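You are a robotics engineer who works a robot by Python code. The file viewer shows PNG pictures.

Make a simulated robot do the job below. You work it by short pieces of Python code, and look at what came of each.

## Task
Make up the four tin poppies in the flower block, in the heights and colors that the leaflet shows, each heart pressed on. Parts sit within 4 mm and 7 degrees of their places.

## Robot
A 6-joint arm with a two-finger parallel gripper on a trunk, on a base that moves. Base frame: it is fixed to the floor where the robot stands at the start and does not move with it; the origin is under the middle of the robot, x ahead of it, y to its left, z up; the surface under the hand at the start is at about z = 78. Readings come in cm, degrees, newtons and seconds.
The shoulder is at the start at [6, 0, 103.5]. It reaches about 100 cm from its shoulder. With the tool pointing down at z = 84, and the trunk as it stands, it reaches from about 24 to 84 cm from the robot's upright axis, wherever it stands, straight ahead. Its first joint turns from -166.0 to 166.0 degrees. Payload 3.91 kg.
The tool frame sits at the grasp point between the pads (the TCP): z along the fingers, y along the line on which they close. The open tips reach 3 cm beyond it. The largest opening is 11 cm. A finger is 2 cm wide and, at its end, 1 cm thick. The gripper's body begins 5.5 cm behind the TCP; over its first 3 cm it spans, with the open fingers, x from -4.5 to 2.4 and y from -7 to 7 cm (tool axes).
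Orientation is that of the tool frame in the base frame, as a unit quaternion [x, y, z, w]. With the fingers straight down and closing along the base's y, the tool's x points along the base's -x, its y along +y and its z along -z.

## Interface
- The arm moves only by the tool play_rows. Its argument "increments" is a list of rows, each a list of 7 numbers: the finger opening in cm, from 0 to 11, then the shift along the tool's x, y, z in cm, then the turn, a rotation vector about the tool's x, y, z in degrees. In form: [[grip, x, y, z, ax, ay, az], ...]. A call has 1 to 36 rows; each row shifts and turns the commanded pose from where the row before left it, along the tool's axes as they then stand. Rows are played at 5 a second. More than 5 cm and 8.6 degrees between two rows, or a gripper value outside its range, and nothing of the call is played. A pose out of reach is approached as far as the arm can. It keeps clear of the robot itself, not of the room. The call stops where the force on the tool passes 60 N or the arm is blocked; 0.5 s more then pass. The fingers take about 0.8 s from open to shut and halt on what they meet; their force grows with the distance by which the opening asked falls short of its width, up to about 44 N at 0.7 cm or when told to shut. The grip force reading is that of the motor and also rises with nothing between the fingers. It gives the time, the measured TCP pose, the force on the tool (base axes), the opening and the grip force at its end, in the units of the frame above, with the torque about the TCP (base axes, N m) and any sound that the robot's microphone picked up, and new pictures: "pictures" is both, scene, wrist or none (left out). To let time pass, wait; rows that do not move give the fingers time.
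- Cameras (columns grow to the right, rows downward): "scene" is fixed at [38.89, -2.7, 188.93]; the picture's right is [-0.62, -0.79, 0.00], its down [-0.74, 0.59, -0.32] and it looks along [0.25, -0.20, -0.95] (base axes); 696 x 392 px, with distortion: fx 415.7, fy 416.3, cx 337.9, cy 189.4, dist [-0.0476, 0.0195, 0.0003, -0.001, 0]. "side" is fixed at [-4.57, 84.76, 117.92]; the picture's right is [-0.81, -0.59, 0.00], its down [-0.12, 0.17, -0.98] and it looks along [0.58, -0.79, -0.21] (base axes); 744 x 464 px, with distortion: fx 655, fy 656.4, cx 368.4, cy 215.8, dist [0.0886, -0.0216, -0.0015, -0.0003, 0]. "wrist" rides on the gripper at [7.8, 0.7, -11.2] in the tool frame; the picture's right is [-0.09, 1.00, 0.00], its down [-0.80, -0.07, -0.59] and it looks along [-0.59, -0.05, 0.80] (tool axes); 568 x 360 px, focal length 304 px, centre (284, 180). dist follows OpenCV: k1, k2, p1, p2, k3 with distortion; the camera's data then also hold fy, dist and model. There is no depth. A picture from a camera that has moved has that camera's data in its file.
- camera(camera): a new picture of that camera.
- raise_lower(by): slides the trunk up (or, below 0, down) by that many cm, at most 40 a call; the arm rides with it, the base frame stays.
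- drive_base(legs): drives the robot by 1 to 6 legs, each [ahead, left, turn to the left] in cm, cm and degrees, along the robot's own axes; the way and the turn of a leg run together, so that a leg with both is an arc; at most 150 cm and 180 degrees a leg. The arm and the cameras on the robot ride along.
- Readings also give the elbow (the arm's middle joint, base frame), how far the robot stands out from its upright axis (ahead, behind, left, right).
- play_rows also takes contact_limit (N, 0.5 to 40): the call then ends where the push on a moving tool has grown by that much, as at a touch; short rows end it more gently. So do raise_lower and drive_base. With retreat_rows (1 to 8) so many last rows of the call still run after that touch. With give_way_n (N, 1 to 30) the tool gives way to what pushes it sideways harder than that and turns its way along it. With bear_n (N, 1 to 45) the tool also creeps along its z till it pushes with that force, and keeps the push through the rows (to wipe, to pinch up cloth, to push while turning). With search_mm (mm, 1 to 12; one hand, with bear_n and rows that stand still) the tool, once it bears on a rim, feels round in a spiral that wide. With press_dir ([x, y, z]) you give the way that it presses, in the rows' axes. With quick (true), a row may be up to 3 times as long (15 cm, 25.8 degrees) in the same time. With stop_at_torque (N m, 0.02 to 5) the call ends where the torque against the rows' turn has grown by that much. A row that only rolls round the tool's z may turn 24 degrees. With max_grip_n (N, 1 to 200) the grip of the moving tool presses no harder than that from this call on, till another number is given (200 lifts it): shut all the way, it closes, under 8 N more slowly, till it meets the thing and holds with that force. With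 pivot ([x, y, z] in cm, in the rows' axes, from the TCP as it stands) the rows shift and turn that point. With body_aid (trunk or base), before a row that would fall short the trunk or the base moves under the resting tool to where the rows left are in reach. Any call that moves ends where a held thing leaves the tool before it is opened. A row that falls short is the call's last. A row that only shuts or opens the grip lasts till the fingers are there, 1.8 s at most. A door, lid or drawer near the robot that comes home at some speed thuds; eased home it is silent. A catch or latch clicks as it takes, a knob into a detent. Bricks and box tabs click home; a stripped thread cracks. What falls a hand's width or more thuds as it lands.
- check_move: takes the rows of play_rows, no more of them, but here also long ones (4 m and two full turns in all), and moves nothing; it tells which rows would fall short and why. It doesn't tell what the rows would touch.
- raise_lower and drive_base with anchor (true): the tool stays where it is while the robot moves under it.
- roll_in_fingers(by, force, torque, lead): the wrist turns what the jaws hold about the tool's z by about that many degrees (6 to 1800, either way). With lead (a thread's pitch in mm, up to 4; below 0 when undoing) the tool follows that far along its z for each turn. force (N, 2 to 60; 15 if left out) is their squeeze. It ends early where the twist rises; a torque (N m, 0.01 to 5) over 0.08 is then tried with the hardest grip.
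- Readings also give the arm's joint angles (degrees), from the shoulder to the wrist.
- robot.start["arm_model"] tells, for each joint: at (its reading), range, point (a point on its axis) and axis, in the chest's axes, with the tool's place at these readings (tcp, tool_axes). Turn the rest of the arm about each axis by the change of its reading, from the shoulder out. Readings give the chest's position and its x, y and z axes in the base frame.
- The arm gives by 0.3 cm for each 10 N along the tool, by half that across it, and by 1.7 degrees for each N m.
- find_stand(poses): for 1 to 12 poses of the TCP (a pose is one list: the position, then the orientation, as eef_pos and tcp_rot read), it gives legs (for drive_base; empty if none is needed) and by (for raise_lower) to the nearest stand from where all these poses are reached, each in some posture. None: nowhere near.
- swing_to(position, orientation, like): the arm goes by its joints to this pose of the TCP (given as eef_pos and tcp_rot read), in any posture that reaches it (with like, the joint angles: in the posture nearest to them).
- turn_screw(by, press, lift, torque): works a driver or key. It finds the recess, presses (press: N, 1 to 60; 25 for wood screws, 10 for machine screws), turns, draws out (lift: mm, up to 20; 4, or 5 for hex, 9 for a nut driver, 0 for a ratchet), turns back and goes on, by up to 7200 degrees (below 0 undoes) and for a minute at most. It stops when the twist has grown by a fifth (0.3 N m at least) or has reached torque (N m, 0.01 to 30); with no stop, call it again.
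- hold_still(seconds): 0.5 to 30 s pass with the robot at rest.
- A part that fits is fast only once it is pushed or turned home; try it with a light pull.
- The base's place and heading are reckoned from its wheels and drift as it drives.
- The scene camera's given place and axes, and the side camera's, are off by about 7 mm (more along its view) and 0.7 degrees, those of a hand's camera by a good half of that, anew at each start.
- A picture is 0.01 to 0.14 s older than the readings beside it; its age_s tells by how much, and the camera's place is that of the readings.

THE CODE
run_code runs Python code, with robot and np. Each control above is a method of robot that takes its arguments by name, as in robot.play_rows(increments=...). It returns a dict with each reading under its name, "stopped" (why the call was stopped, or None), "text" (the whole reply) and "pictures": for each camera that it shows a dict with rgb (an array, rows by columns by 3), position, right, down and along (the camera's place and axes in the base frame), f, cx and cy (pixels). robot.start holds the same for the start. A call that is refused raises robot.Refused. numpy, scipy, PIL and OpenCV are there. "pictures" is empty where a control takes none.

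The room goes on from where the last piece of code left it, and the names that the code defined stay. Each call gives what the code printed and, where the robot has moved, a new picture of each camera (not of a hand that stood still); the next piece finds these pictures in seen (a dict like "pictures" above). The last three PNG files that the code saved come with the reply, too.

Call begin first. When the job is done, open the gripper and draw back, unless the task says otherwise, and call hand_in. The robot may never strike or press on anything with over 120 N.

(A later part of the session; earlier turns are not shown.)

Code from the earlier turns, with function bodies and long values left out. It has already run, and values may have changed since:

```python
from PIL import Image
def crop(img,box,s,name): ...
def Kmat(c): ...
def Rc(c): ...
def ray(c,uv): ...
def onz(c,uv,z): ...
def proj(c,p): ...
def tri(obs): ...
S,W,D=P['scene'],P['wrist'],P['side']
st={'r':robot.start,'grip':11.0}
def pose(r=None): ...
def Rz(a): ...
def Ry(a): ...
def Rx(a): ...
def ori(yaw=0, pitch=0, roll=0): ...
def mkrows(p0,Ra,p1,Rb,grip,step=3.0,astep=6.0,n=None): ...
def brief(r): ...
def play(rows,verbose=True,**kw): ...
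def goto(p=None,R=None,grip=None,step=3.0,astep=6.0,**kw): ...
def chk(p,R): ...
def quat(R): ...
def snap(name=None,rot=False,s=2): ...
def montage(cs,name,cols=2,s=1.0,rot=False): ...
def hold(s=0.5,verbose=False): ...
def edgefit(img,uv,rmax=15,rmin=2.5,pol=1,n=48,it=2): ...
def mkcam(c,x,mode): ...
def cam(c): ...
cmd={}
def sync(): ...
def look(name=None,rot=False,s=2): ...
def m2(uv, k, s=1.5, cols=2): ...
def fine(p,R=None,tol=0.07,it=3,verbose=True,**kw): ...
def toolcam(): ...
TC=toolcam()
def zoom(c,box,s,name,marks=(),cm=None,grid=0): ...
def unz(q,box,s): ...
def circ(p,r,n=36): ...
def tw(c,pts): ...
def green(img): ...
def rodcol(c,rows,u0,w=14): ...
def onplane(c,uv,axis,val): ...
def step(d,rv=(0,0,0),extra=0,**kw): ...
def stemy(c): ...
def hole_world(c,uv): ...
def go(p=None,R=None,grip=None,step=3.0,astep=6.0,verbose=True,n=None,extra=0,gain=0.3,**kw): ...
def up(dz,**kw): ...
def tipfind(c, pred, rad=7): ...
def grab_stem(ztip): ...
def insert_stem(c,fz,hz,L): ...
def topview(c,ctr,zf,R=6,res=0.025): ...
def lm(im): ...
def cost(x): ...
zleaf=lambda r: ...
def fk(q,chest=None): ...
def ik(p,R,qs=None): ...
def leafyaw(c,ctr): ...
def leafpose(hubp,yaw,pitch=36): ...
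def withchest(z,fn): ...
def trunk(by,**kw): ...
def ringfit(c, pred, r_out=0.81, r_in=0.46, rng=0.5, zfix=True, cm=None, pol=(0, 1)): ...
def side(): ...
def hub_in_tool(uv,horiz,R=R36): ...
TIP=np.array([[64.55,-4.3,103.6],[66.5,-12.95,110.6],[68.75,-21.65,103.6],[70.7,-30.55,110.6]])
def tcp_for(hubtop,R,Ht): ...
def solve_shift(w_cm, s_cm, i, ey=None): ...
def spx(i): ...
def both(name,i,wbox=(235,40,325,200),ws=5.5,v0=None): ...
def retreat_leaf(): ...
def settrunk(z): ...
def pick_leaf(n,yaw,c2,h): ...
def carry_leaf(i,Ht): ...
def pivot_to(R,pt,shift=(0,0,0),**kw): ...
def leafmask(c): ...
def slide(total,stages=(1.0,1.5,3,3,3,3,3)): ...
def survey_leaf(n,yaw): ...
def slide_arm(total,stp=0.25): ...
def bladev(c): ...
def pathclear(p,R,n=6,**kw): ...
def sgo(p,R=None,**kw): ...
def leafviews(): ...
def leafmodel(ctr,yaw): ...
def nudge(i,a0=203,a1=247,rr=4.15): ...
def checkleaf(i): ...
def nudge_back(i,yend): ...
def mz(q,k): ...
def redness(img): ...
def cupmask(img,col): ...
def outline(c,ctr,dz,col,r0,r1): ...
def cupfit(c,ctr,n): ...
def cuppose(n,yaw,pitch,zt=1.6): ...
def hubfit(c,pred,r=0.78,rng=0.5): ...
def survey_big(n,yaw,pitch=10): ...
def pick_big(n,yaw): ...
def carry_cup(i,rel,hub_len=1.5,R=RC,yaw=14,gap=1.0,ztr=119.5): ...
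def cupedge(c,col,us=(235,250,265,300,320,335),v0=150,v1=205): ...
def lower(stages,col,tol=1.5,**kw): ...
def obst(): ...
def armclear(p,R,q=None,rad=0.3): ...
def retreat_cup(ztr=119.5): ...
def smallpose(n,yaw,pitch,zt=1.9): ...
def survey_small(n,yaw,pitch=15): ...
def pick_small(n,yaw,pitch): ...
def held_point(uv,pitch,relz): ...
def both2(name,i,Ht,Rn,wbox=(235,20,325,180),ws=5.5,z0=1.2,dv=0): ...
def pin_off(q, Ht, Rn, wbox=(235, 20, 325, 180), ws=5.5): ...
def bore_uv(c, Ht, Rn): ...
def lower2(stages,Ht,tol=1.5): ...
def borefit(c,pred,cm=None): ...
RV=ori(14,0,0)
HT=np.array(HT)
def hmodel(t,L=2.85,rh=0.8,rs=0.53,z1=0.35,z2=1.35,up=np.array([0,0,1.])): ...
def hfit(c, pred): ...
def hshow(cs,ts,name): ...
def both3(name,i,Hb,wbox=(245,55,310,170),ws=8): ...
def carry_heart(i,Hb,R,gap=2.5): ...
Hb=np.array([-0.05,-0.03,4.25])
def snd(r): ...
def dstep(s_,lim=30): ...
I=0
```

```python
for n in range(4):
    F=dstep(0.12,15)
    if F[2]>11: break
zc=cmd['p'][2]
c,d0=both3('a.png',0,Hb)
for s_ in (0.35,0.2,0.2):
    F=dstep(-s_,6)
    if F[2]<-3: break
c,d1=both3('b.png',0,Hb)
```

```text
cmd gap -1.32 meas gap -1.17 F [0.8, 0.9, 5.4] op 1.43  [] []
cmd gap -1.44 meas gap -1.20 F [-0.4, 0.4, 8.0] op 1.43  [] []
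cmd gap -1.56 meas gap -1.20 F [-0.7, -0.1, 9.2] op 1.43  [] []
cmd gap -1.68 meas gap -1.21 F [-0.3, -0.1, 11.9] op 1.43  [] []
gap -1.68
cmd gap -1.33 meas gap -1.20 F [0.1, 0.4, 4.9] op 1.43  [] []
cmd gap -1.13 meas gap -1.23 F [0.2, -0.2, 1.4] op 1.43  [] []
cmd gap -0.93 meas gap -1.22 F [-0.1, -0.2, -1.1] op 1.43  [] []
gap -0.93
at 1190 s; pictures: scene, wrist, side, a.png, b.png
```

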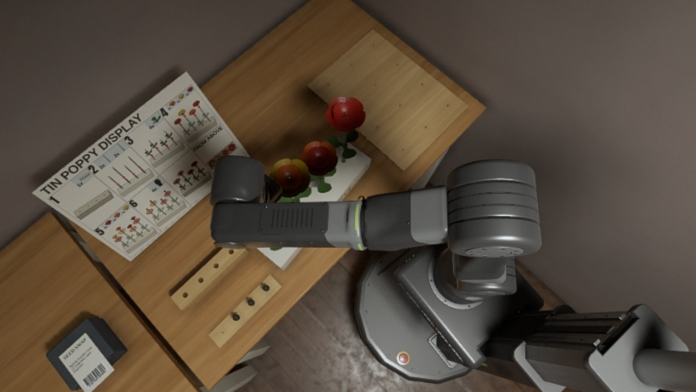

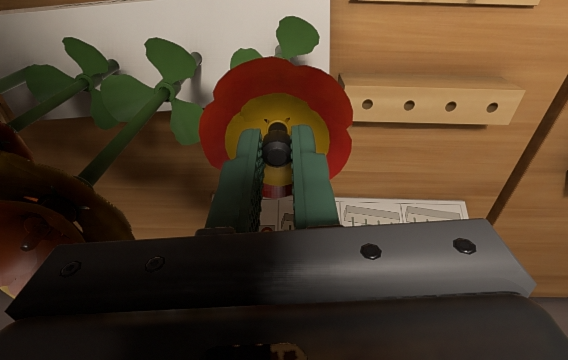

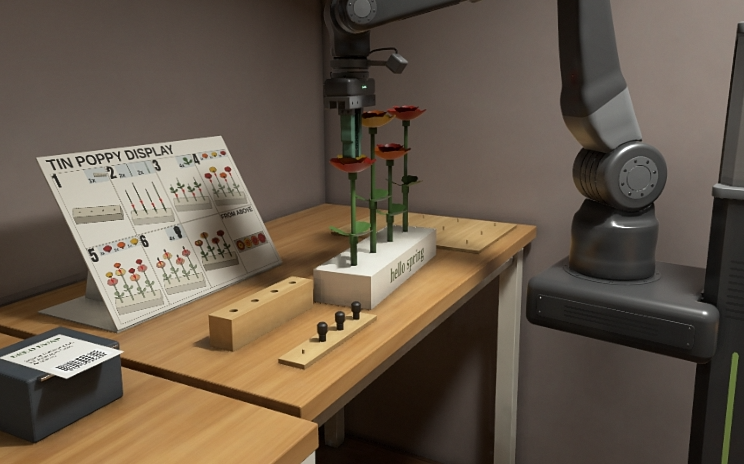

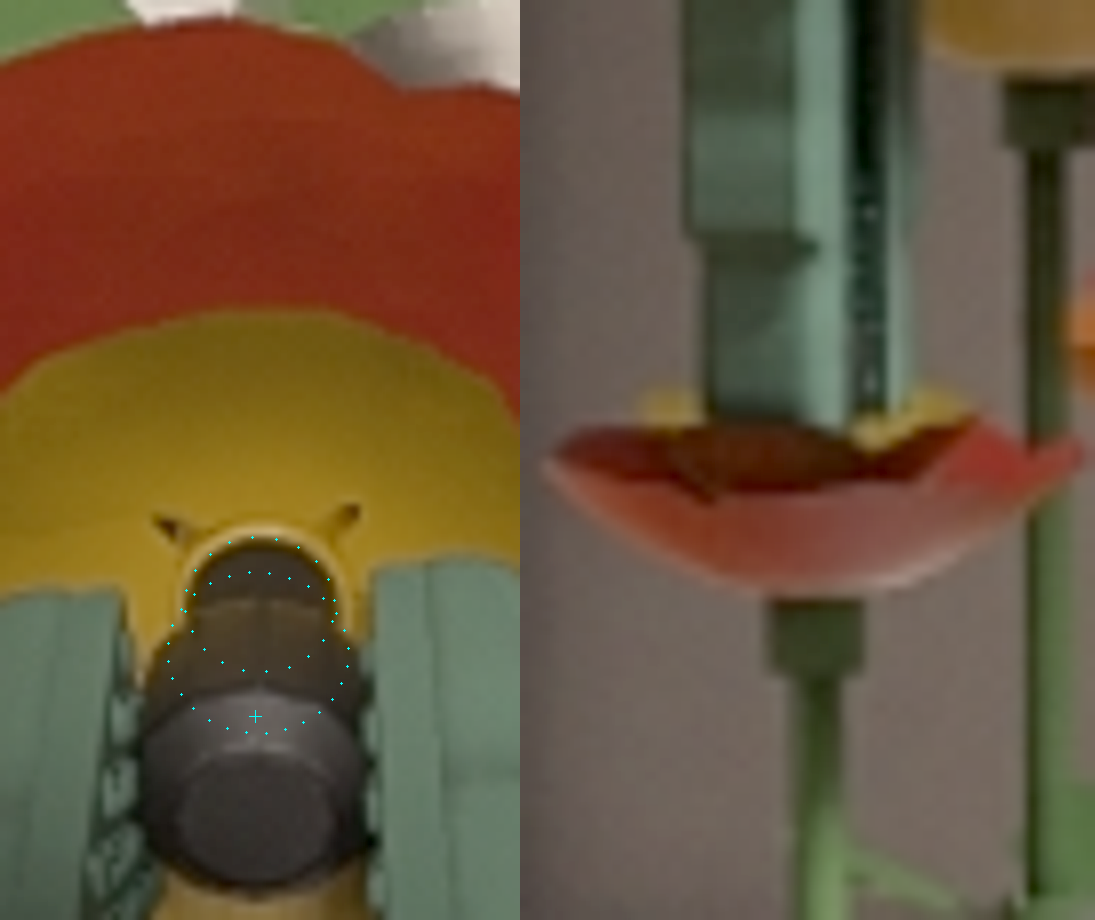

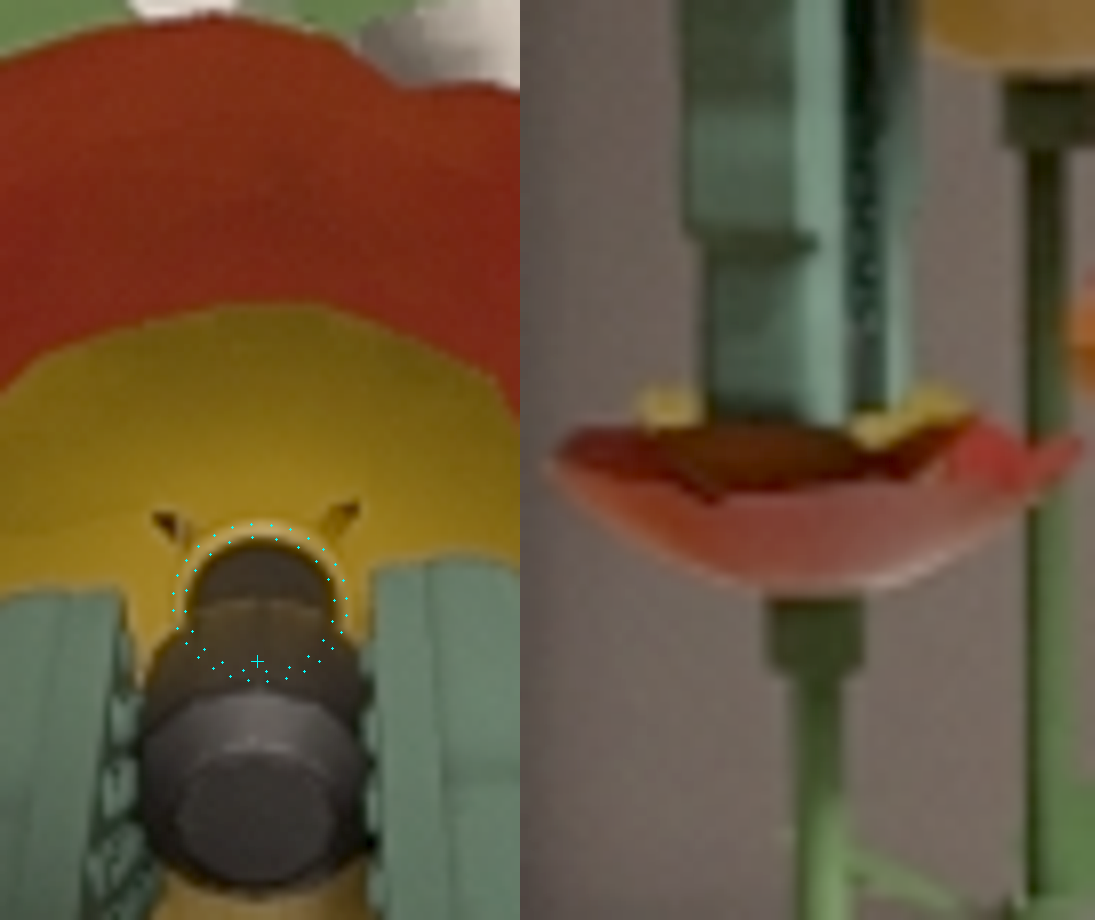

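```python
for s_ in (0.15,0.15):
    F=dstep(-s_,5)
    if F[2]<-3: break
c,d1=both3('a.png',0,Hb)
for n in range(6):
    F=dstep(0.2,8)
    if F[2]>3: break
c,d1=both3('b.png',0,Hb)
```

```text
cmd gap -0.78 meas gap -1.11 F [0.3, -0.3, -0.4] op 1.43  [] []
cmd gap -0.63 meas gap -0.81 F [0.1, 0.0, -1.0] op 1.43  [] []
gap -0.63
cmd gap -0.83 meas gap -1.04 F [0.7, 0.5, -0.5] op 1.43  [] []
cmd gap -1.03 meas gap -1.18 F [0.4, 0.4, -0.3] op 1.43  [] []
cmd gap -1.23 meas gap -1.11 F [0.7, 0.2, 3.5] op 1.43  [] []
gap -1.23
at 1197 s; pictures: scene, wrist, side, a.png, b.png
```

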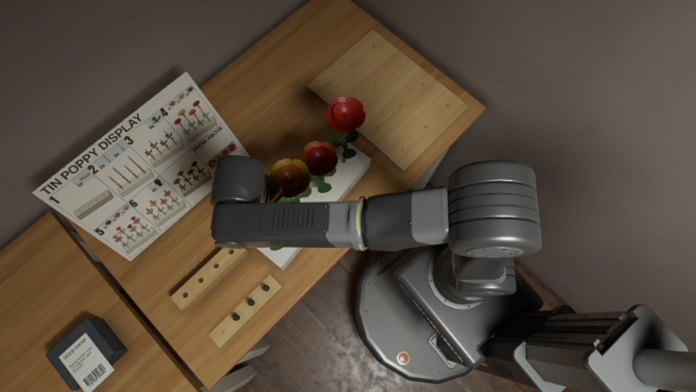

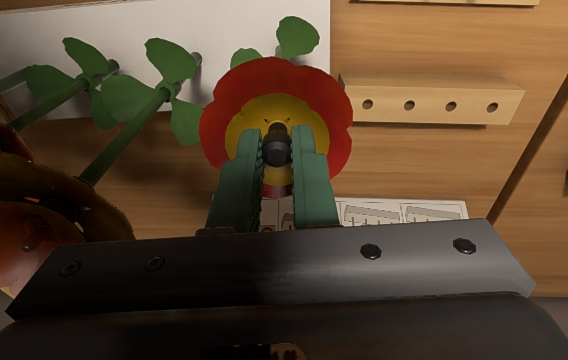

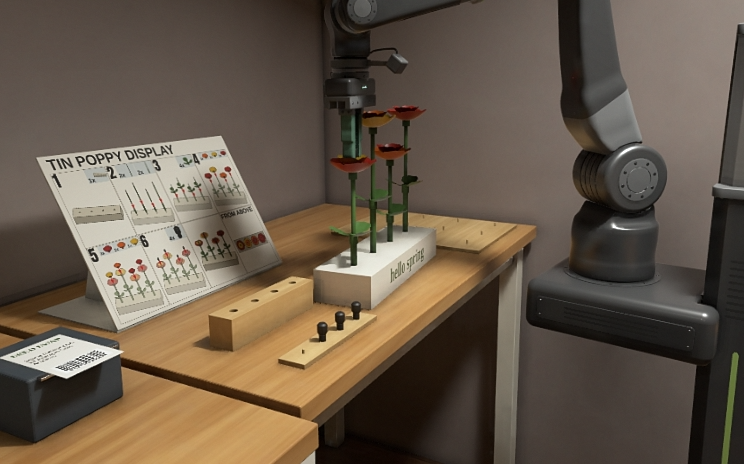

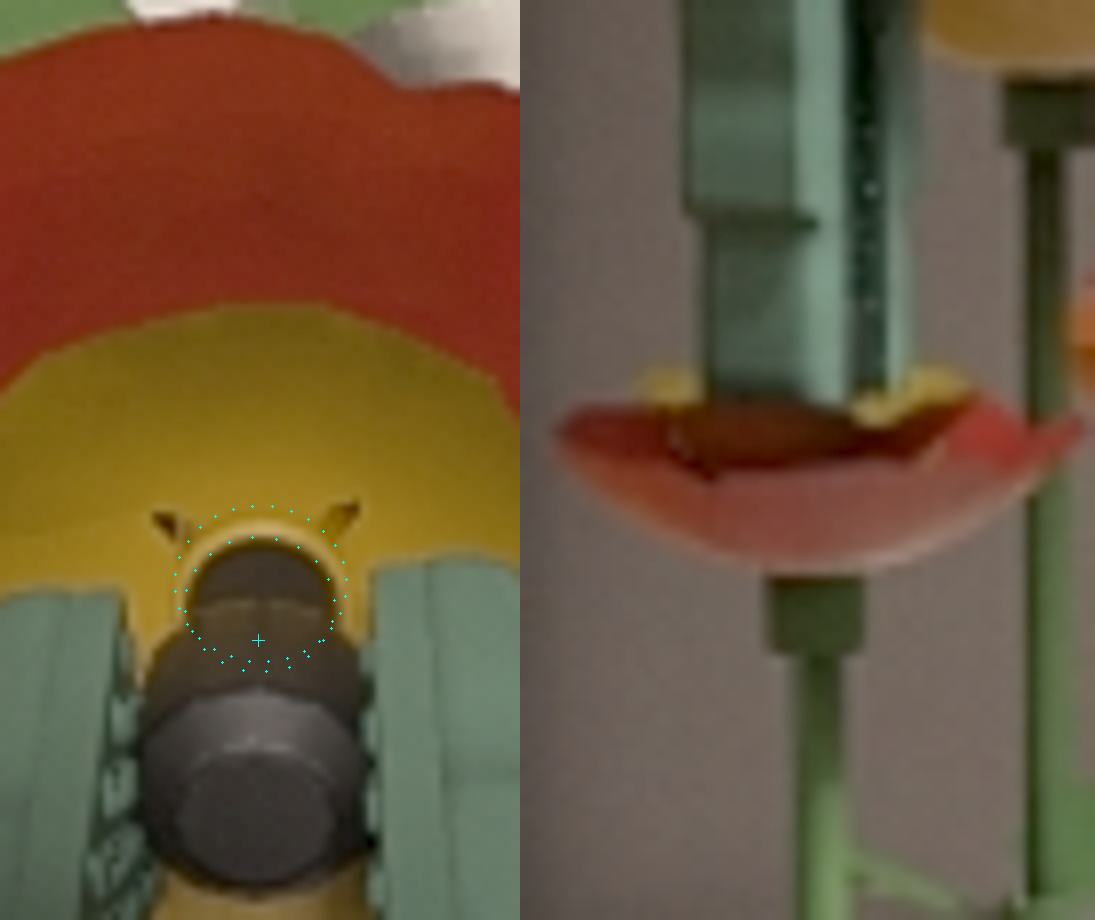

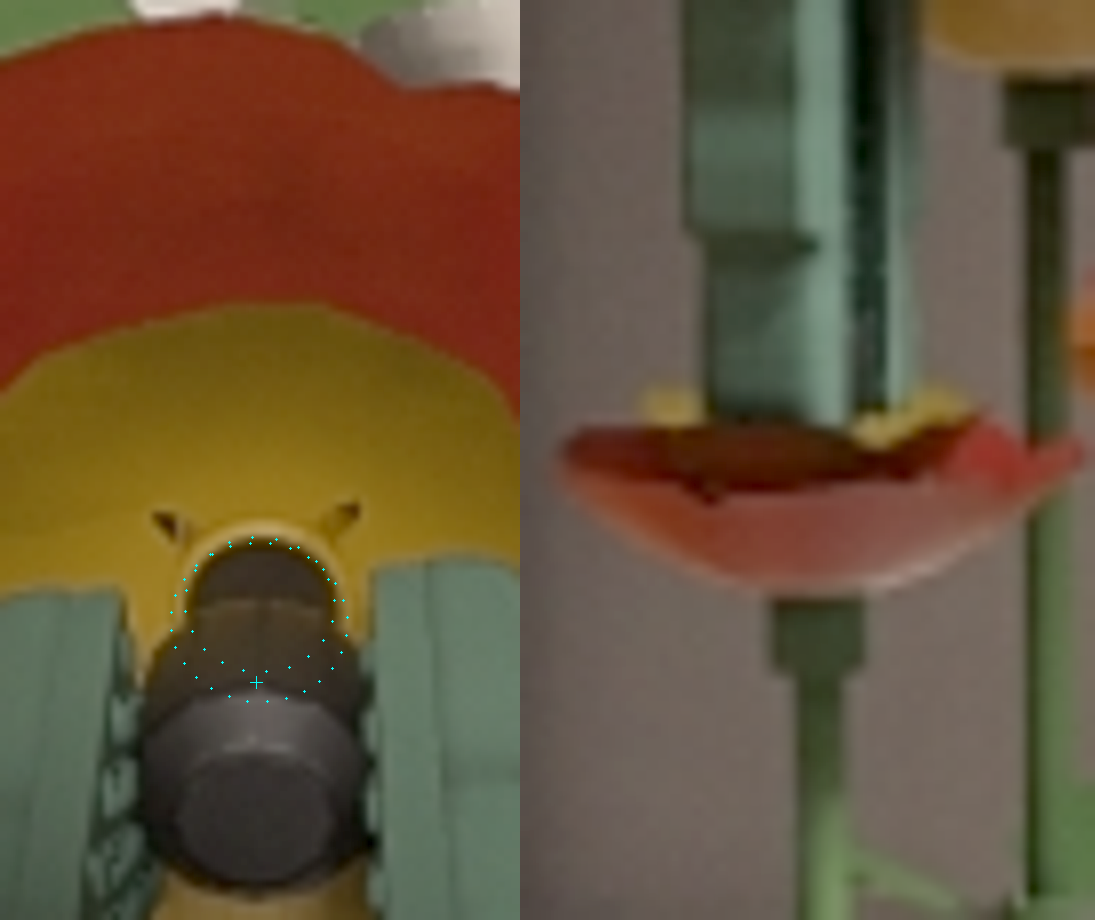

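```python
def release_heart(i):
    dstep(-0.12,5); go(grip=2.1,extra=4); both3('a.png',i,Hb); up(3,step=0.5,contact_limit=4); both3('b.png',i,Hb)
release_heart(0); trunk(3)
```

```text
cmd gap -1.11 meas gap -1.11 F [0.2, -0.5, 2.0] op 1.43  [] []
t1200 p [ 64.69  -4.22 106.45] err [0.06 0.05 0.01] [-0.36  0.07  0.01] F [0.9 0.1 3. ] op 2.12 0.1  
gap -1.11
t1202 p [ 64.68  -4.34 109.24] err [ 0.05 -0.07 -0.2 ] [-0.36  0.07  0.01] F [ 0.   1.1 -0.4] op 2.12 0.0  
gap 1.83
trunk 3 p [ 64.63  -4.03 112.23] err [-0.01  0.26 -0.15] F [0.2, 0.0, 1.4] chest [23.08, -35.26, 102.36]
at 1204 s; pictures: scene, wrist, side, a.png, b.png
```

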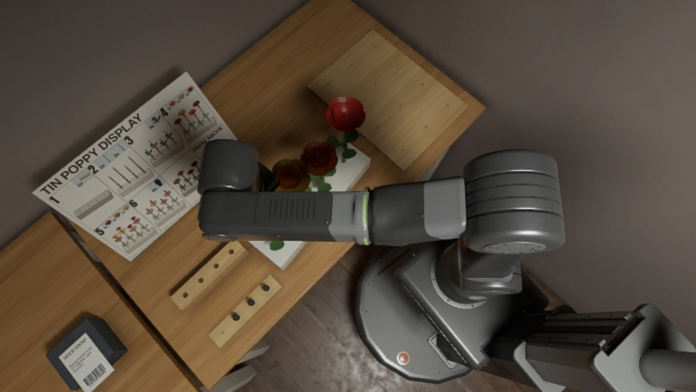

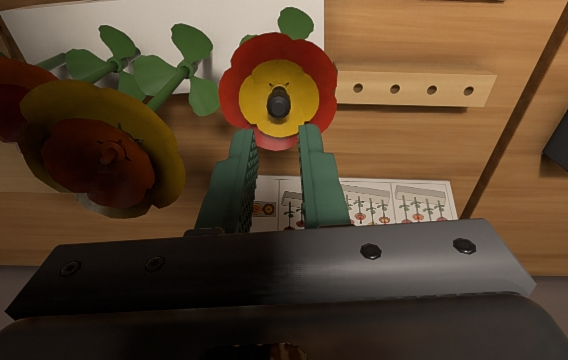

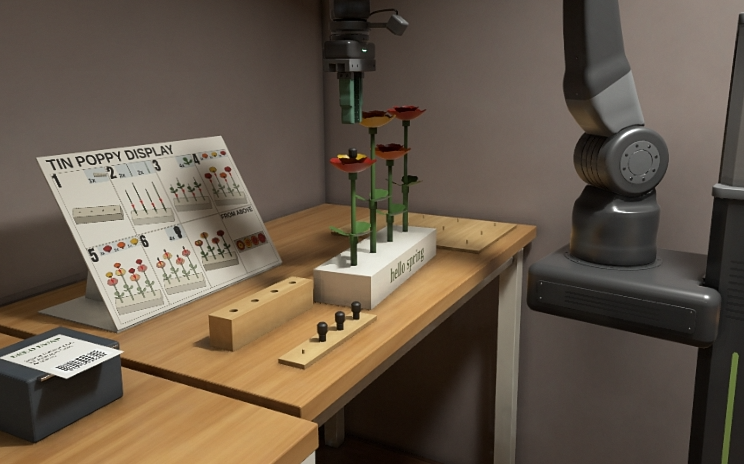

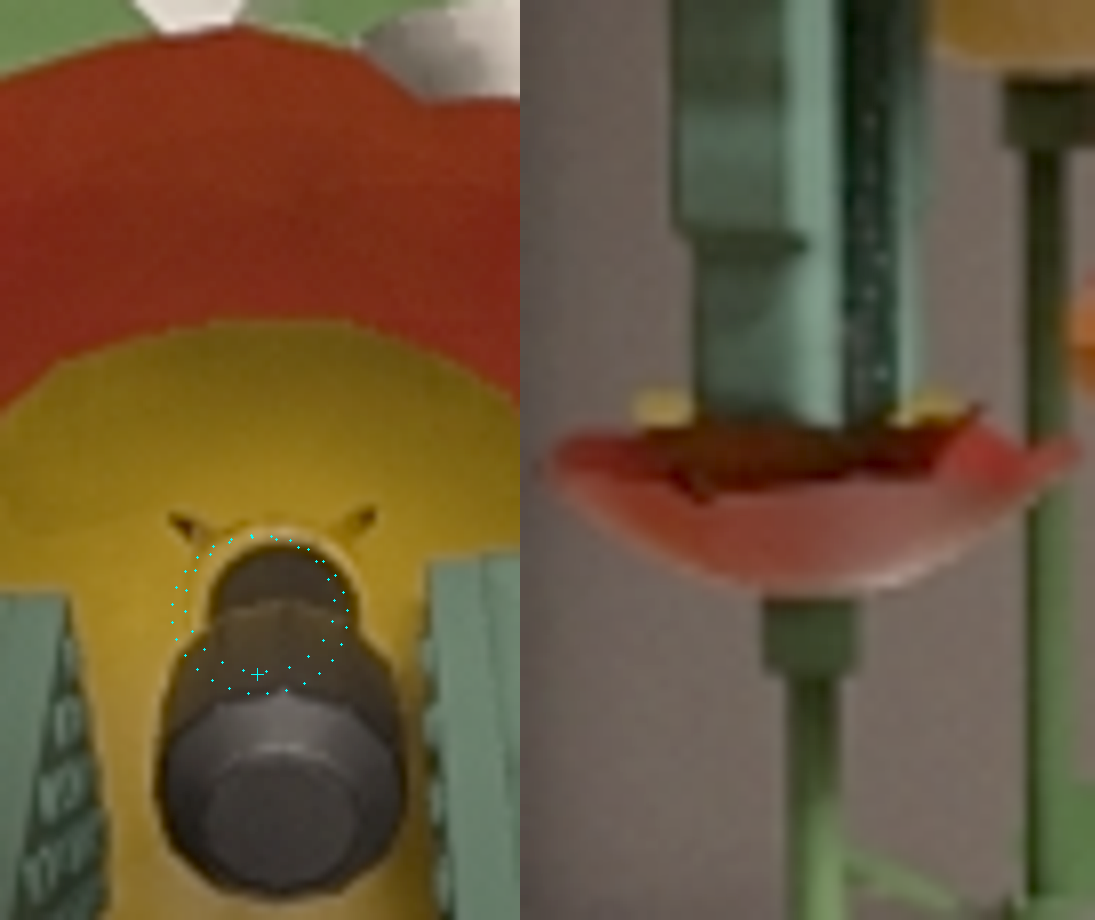

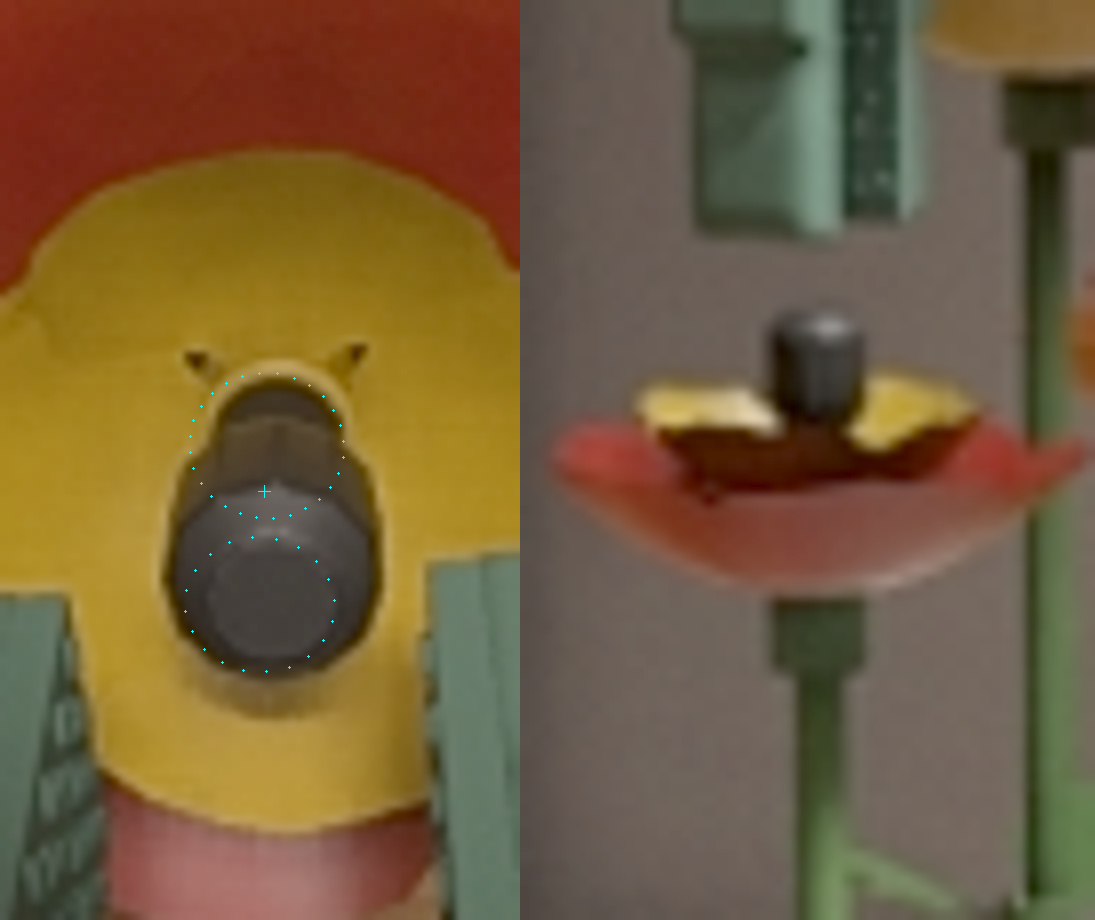

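```python
def over_heart(k,R,zt=83.35):
    t=HT[k]+[0.25,0,0]
    sgo([55,12,max(cmd['p'][2],112)],R,grip=3.0); sgo([t[0]-1.5,max(t[1],8),97],R); sgo([*t[:2],88],R); sgo([*t[:2],85.3],R)
    c=look(); t,s_=hfit(c,t.copy()); print(t,s_,(t-c['tp'])@c['tR'])
    dd=t-c['tp']; step([dd[0],dd[1],0]); c1=look(); t1,_=hfit(c1,t.copy()); q=(t1-c1['tp'])@c1['tR']; print(q)
    assert np.abs(q[:2]).max()<0.25
    go(cmd['p']+[0,0,zt-cmd['p'][2]],step=0.7,contact_limit=3,extra=1)
    c2=look(); t2,_=hfit(c2,t1.copy()); print(t2,(t2-c2['tp'])@c2['tR']); hshow([c1,c2],[t1,t2],'a.png'); return c2,t2
def grab_heart(t2):
    go(grip=0,extra=6,max_grip_n=15)
    c3=look(); t3,_=hfit(c3,t2.copy()); h=(t3-c3['tp'])@c3['tR']; print(h)
    up(1.5,step=0.4,contact_limit=6); up(2.5,step=1)
    go(grip=0,extra=5,max_grip_n=200)
    c4=look(); p4=c4['tp']+c4['tR']@h; t4,_=hfit(c4,p4.copy()); h=(t4-c4['tp'])@c4['tR']; print(h)
    hshow([c3,c4],[t3,t4],'a.png'); return h+[0,0,2.85]
c2,t2=over_heart(2,RV)
```

```text
t1205 p [ 54.87  12.07 112.12] err [-0.13  0.07 -0.26] [-0.47  0.06  0.01] F [-0.9 -0.7 -0.3] op 3.05 0.0  
t1207 p [53.99 15.19 96.94] err [-0.24  0.01 -0.06] [-0.48  0.17  0.01] F [-0.3 -0.6  0.5] op 3.05 0.1  
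t1208 p [55.64 15.24 88.  ] err [-0.09  0.06  0.  ] [-0.48  0.17  0.01] F [ 0.6  1.1 -0.6] op 3.05 0.1  
t1209 p [55.72 15.08 85.45] err [-0.01 -0.1   0.15] [-0.37  0.19  0.01] F [-0.3 -1.  -0.5] op 3.05 0.0  
[55.82 15.23 81.58] 0.98019874 [-0.12  0.13  3.88]
[ 0.01 -0.01  3.82]
t1212 p [55.76 15.24 83.26] err [-0.05 -0.05 -0.09] [-0.48  0.17  0.01] F [1.2 1.3 0. ] op 3.05 0.0  
[55.62 15.19 81.58] [0.13 0.01 1.71]
at 1212 s; pictures: scene, wrist, side, a.png
```

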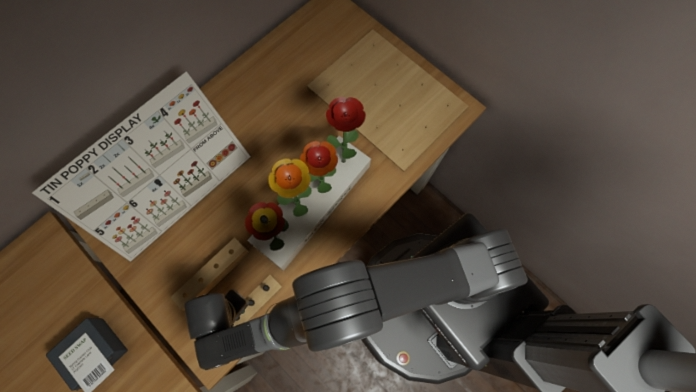

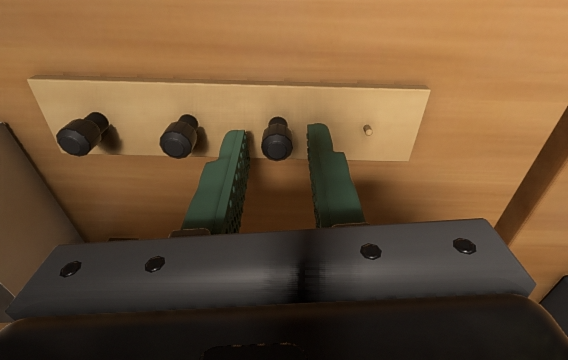

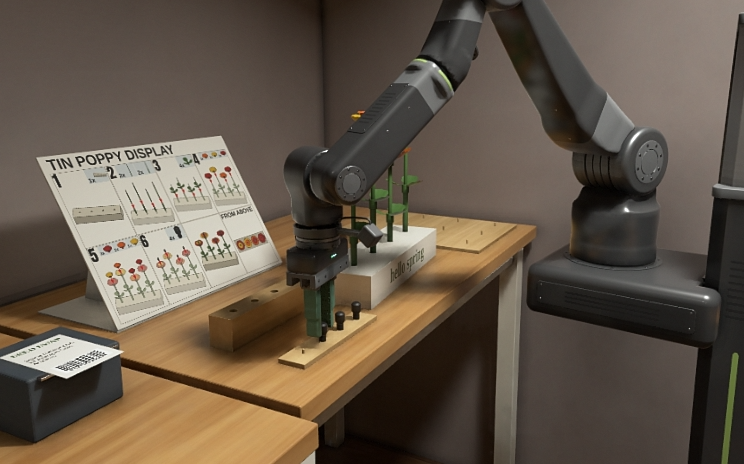

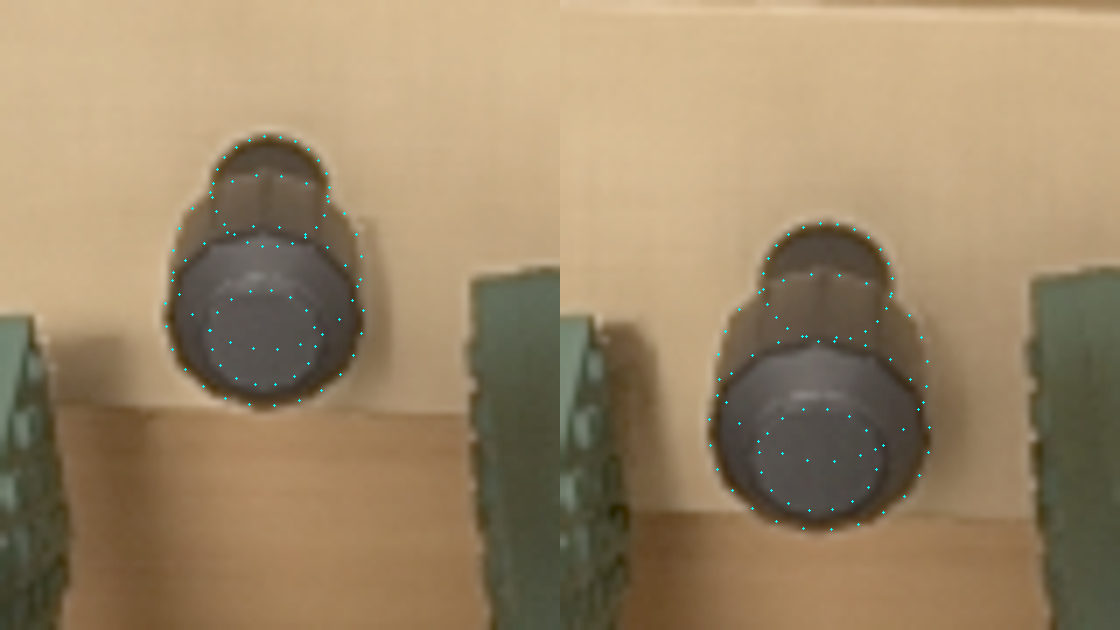

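```python
Hb=grab_heart(t2); Hb[1]=-0.03; print(Hb); I=2
carry_heart(2,Hb,RV); c,d=both3('b.png',2,Hb)
```

```text
t1215 p [55.95 15.13 83.38] err [ 0.14 -0.16  0.03] [-0.11 -0.01  0.14] F [-0.6  0.1  0.3] op 1.48 12.0  
[ 0.12 -0.03  1.8 ]
t1216 p [55.82 15.12 84.76] err [ 0.01 -0.17 -0.09] [-0.23 -0.03  0.14] F [ 0.2 -0.2 -0.4] op 1.48 11.9  
t1218 p [55.8  15.23 87.34] err [-0.01 -0.06 -0.01] [-0.23 -0.03  0.14] F [0.5 0.1 0.4] op 1.48 12.6  
t1219 p [55.81 15.32 87.19] err [-0.    0.05 -0.16] [-0.36  0.07  0.02] F [ 0.  -0.4  0.5] op 1.44 39.1  
[ 0.13 -0.02  1.8 ]
[ 0.13 -0.03  4.65]
t1220 p [55.76 15.49 91.97] err [-0.05  0.22 -0.03] [-0.36  0.07  0.02] F [ 1.  -0.7 -1.6] op 1.44 37.9  
t1222 p [ 55.23  12.1  118.47] err [ 0.23  0.1  -0.03] [-0.36  0.07  0.02] F [ 0.6 -0.5  0.3] op 1.44 38.1  
t1226 p [ 69.23 -21.65 118.61] err [ 0.09 -0.11  0.11] [-0.13  0.1   0.14] F [-0.4 -0.3 -0.8] op 1.44 38.6  
(array([-28.,  20.,   0.,  90.,   0.,  70.,  14.]), np.float64(0.0), {'fore': 11.3, 'wr': 11.3, 'w2': 6.6, 'body': 1.3, 'back': 4.3, 'cam': 6.2})
t1227 p [ 69.4  -21.59 110.3 ] err [ 0.26 -0.05 -0.15] [-0.13  0.1   0.01] F [ 0.7  0.3 -0.3] op 1.44 38.0  
gap 2.45
at 1227 s; pictures: scene, wrist, side, a.png, b.png
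```

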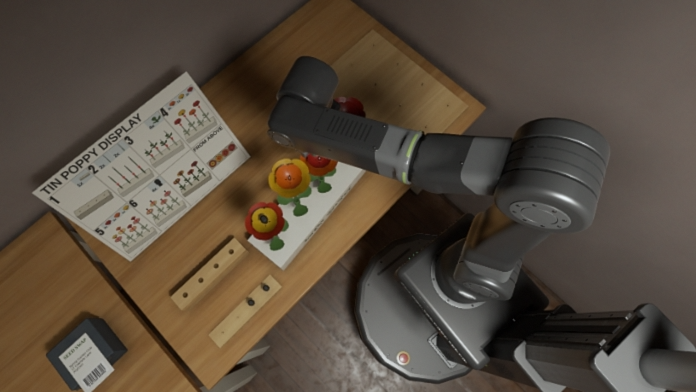

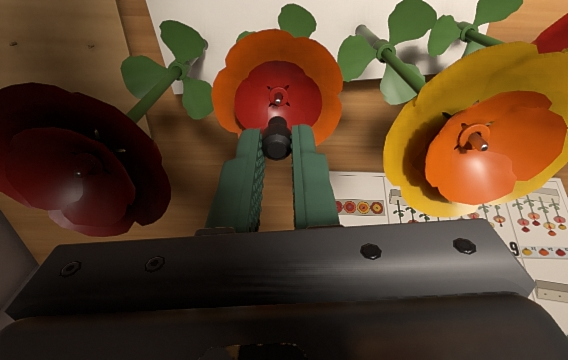

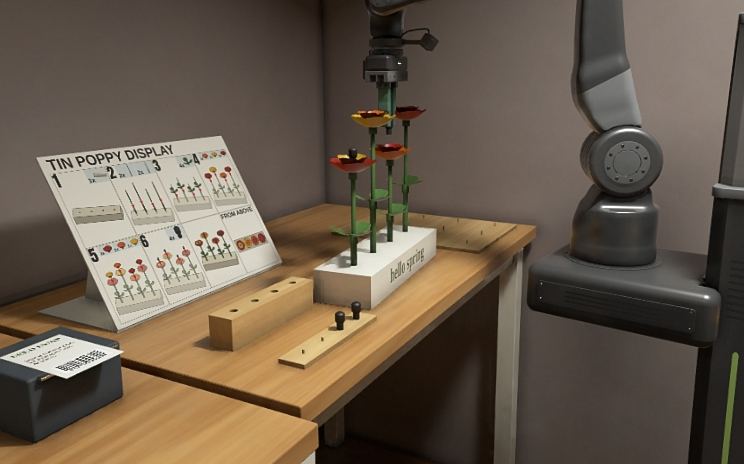

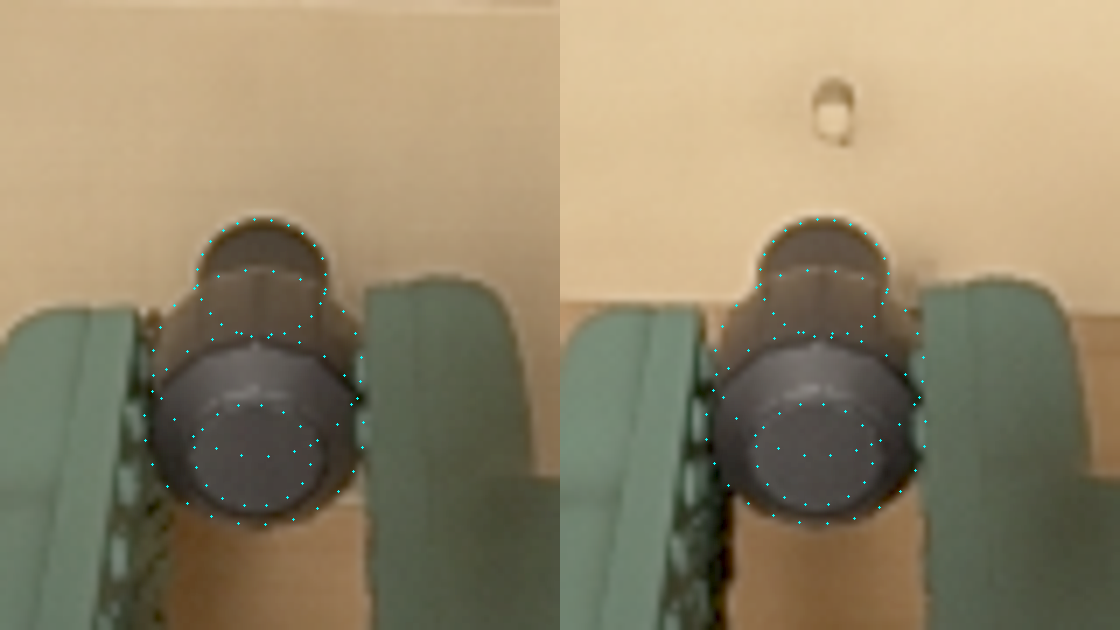

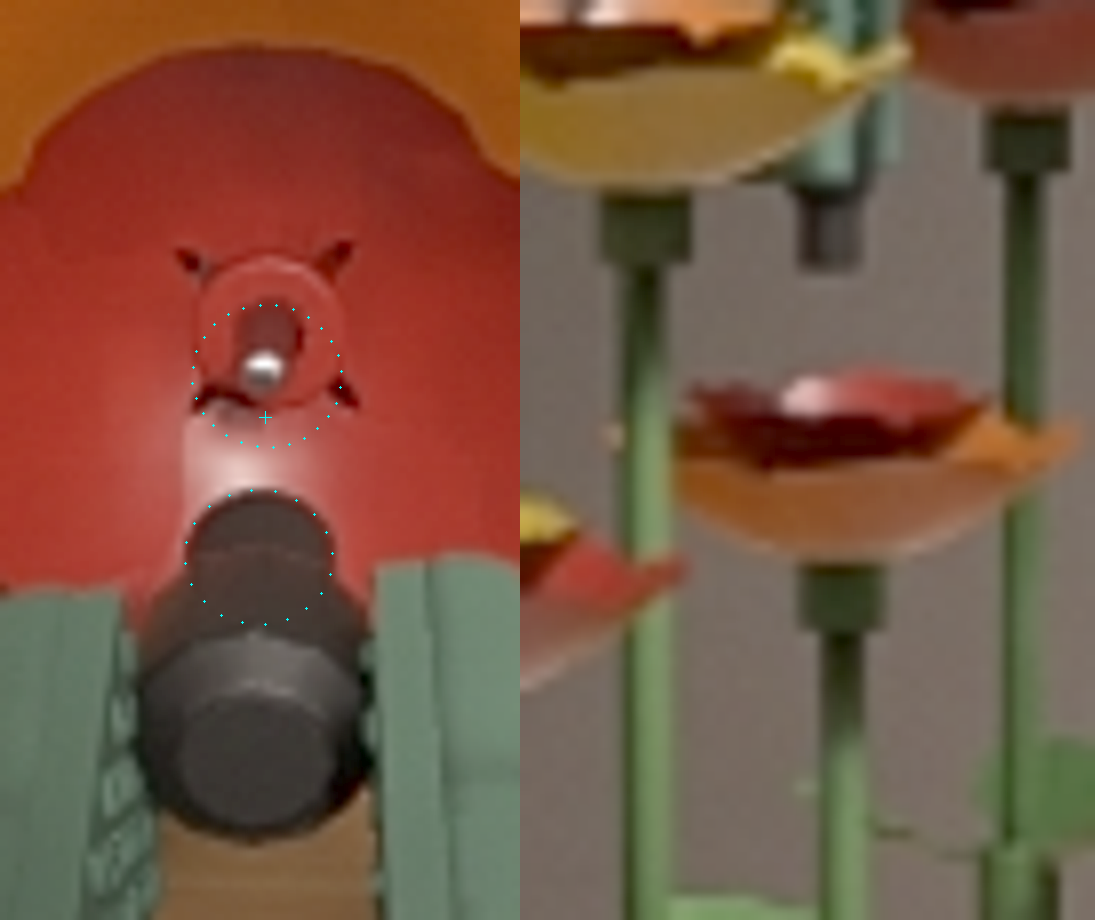

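```python
fw=np.array([np.cos(np.radians(14)),np.sin(np.radians(14)),0]); lf=np.array([-fw[1],fw[0],0])
step(-0.26*fw-0.02*lf); trunk(-1.15,contact_limit=3); c,d=both3('a.png',2,Hb)
```

```text
trunk -1.15 p [ 69.1  -21.67 109.27] err [ 0.13 -0.03  0.01] F [-1.1, -0.6, -0.5] chest [23.1, -35.3, 101.58] 
gap 1.3
at 1230 s; pictures: scene, wrist, side, a.png
```

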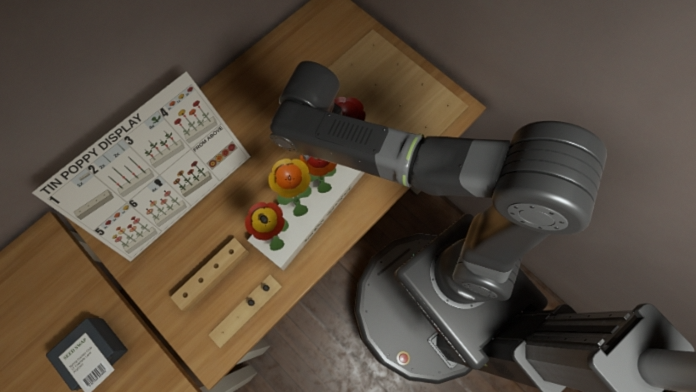

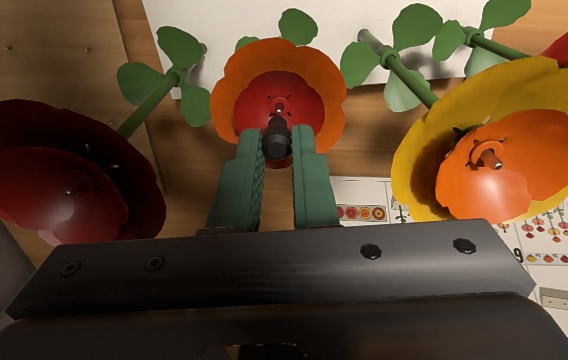

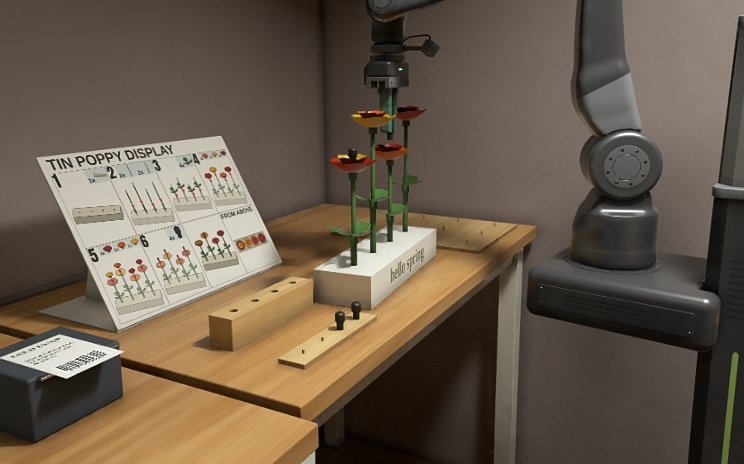

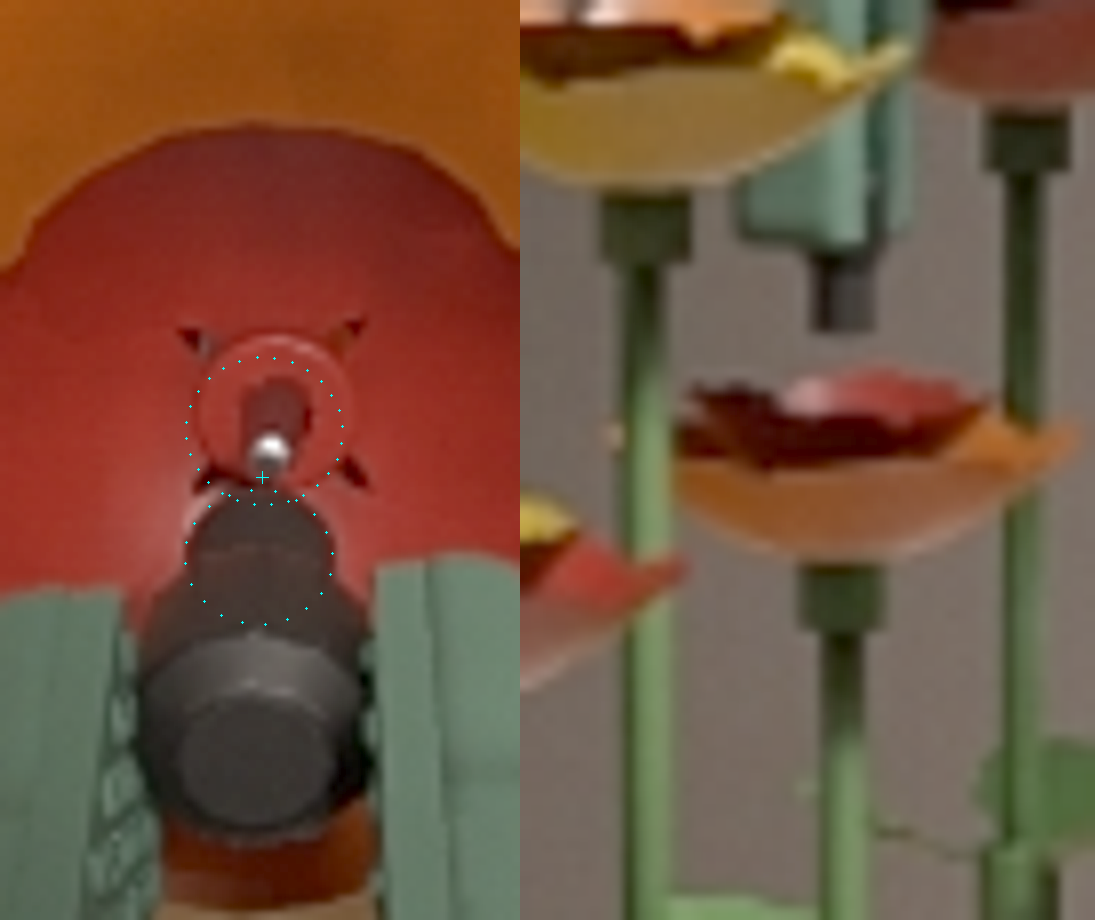

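```python
step(-0.04*fw+0.06*lf); c,d=both3('a.png',2,Hb)
def seat_heart():
    dstep(1.0,4)
    for n in range(10):
        F=dstep(0.2,8)
        if F[2]>3 or np.linalg.norm(F[:2])>2.5: break
    both3('b.png',I,Hb)
seat_heart()
```

```text
gap 1.3
cmd gap 0.30 meas gap 0.32 F [-0.2, 0.4, 0.3] op 1.44  [] []
cmd gap 0.10 meas gap 0.05 F [0.3, -0.2, -0.1] op 1.44  [] []
cmd gap -0.10 meas gap -0.16 F [-0.8, 0.8, -0.5] op 1.44  [] []
cmd gap -0.30 meas gap -0.36 F [-0.2, 0.2, 0.3] op 1.44  [] []
cmd gap -0.50 meas gap -0.56 F [-0.8, -0.4, -0.8] op 1.44  [] []
cmd gap -0.70 meas gap -0.65 F [0.7, -0.8, -0.5] op 1.44  [] []
cmd gap -0.90 meas gap -0.75 F [-0.3, -0.3, -1.7] op 1.44  [] []
cmd gap -1.10 meas gap -1.15 F [-0.7, 0.4, -0.5] op 1.44  [] []
cmd gap -1.30 meas gap -1.09 F [-0.1, 0.3, 2.9] op 1.44  ['heard: snap'] []
cmd gap -1.50 meas gap -1.09 F [0.3, 0.0, 7.7] op 1.44  [] []
gap -1.5
at 1244 s; pictures: scene, wrist, side, a.png, b.png
```

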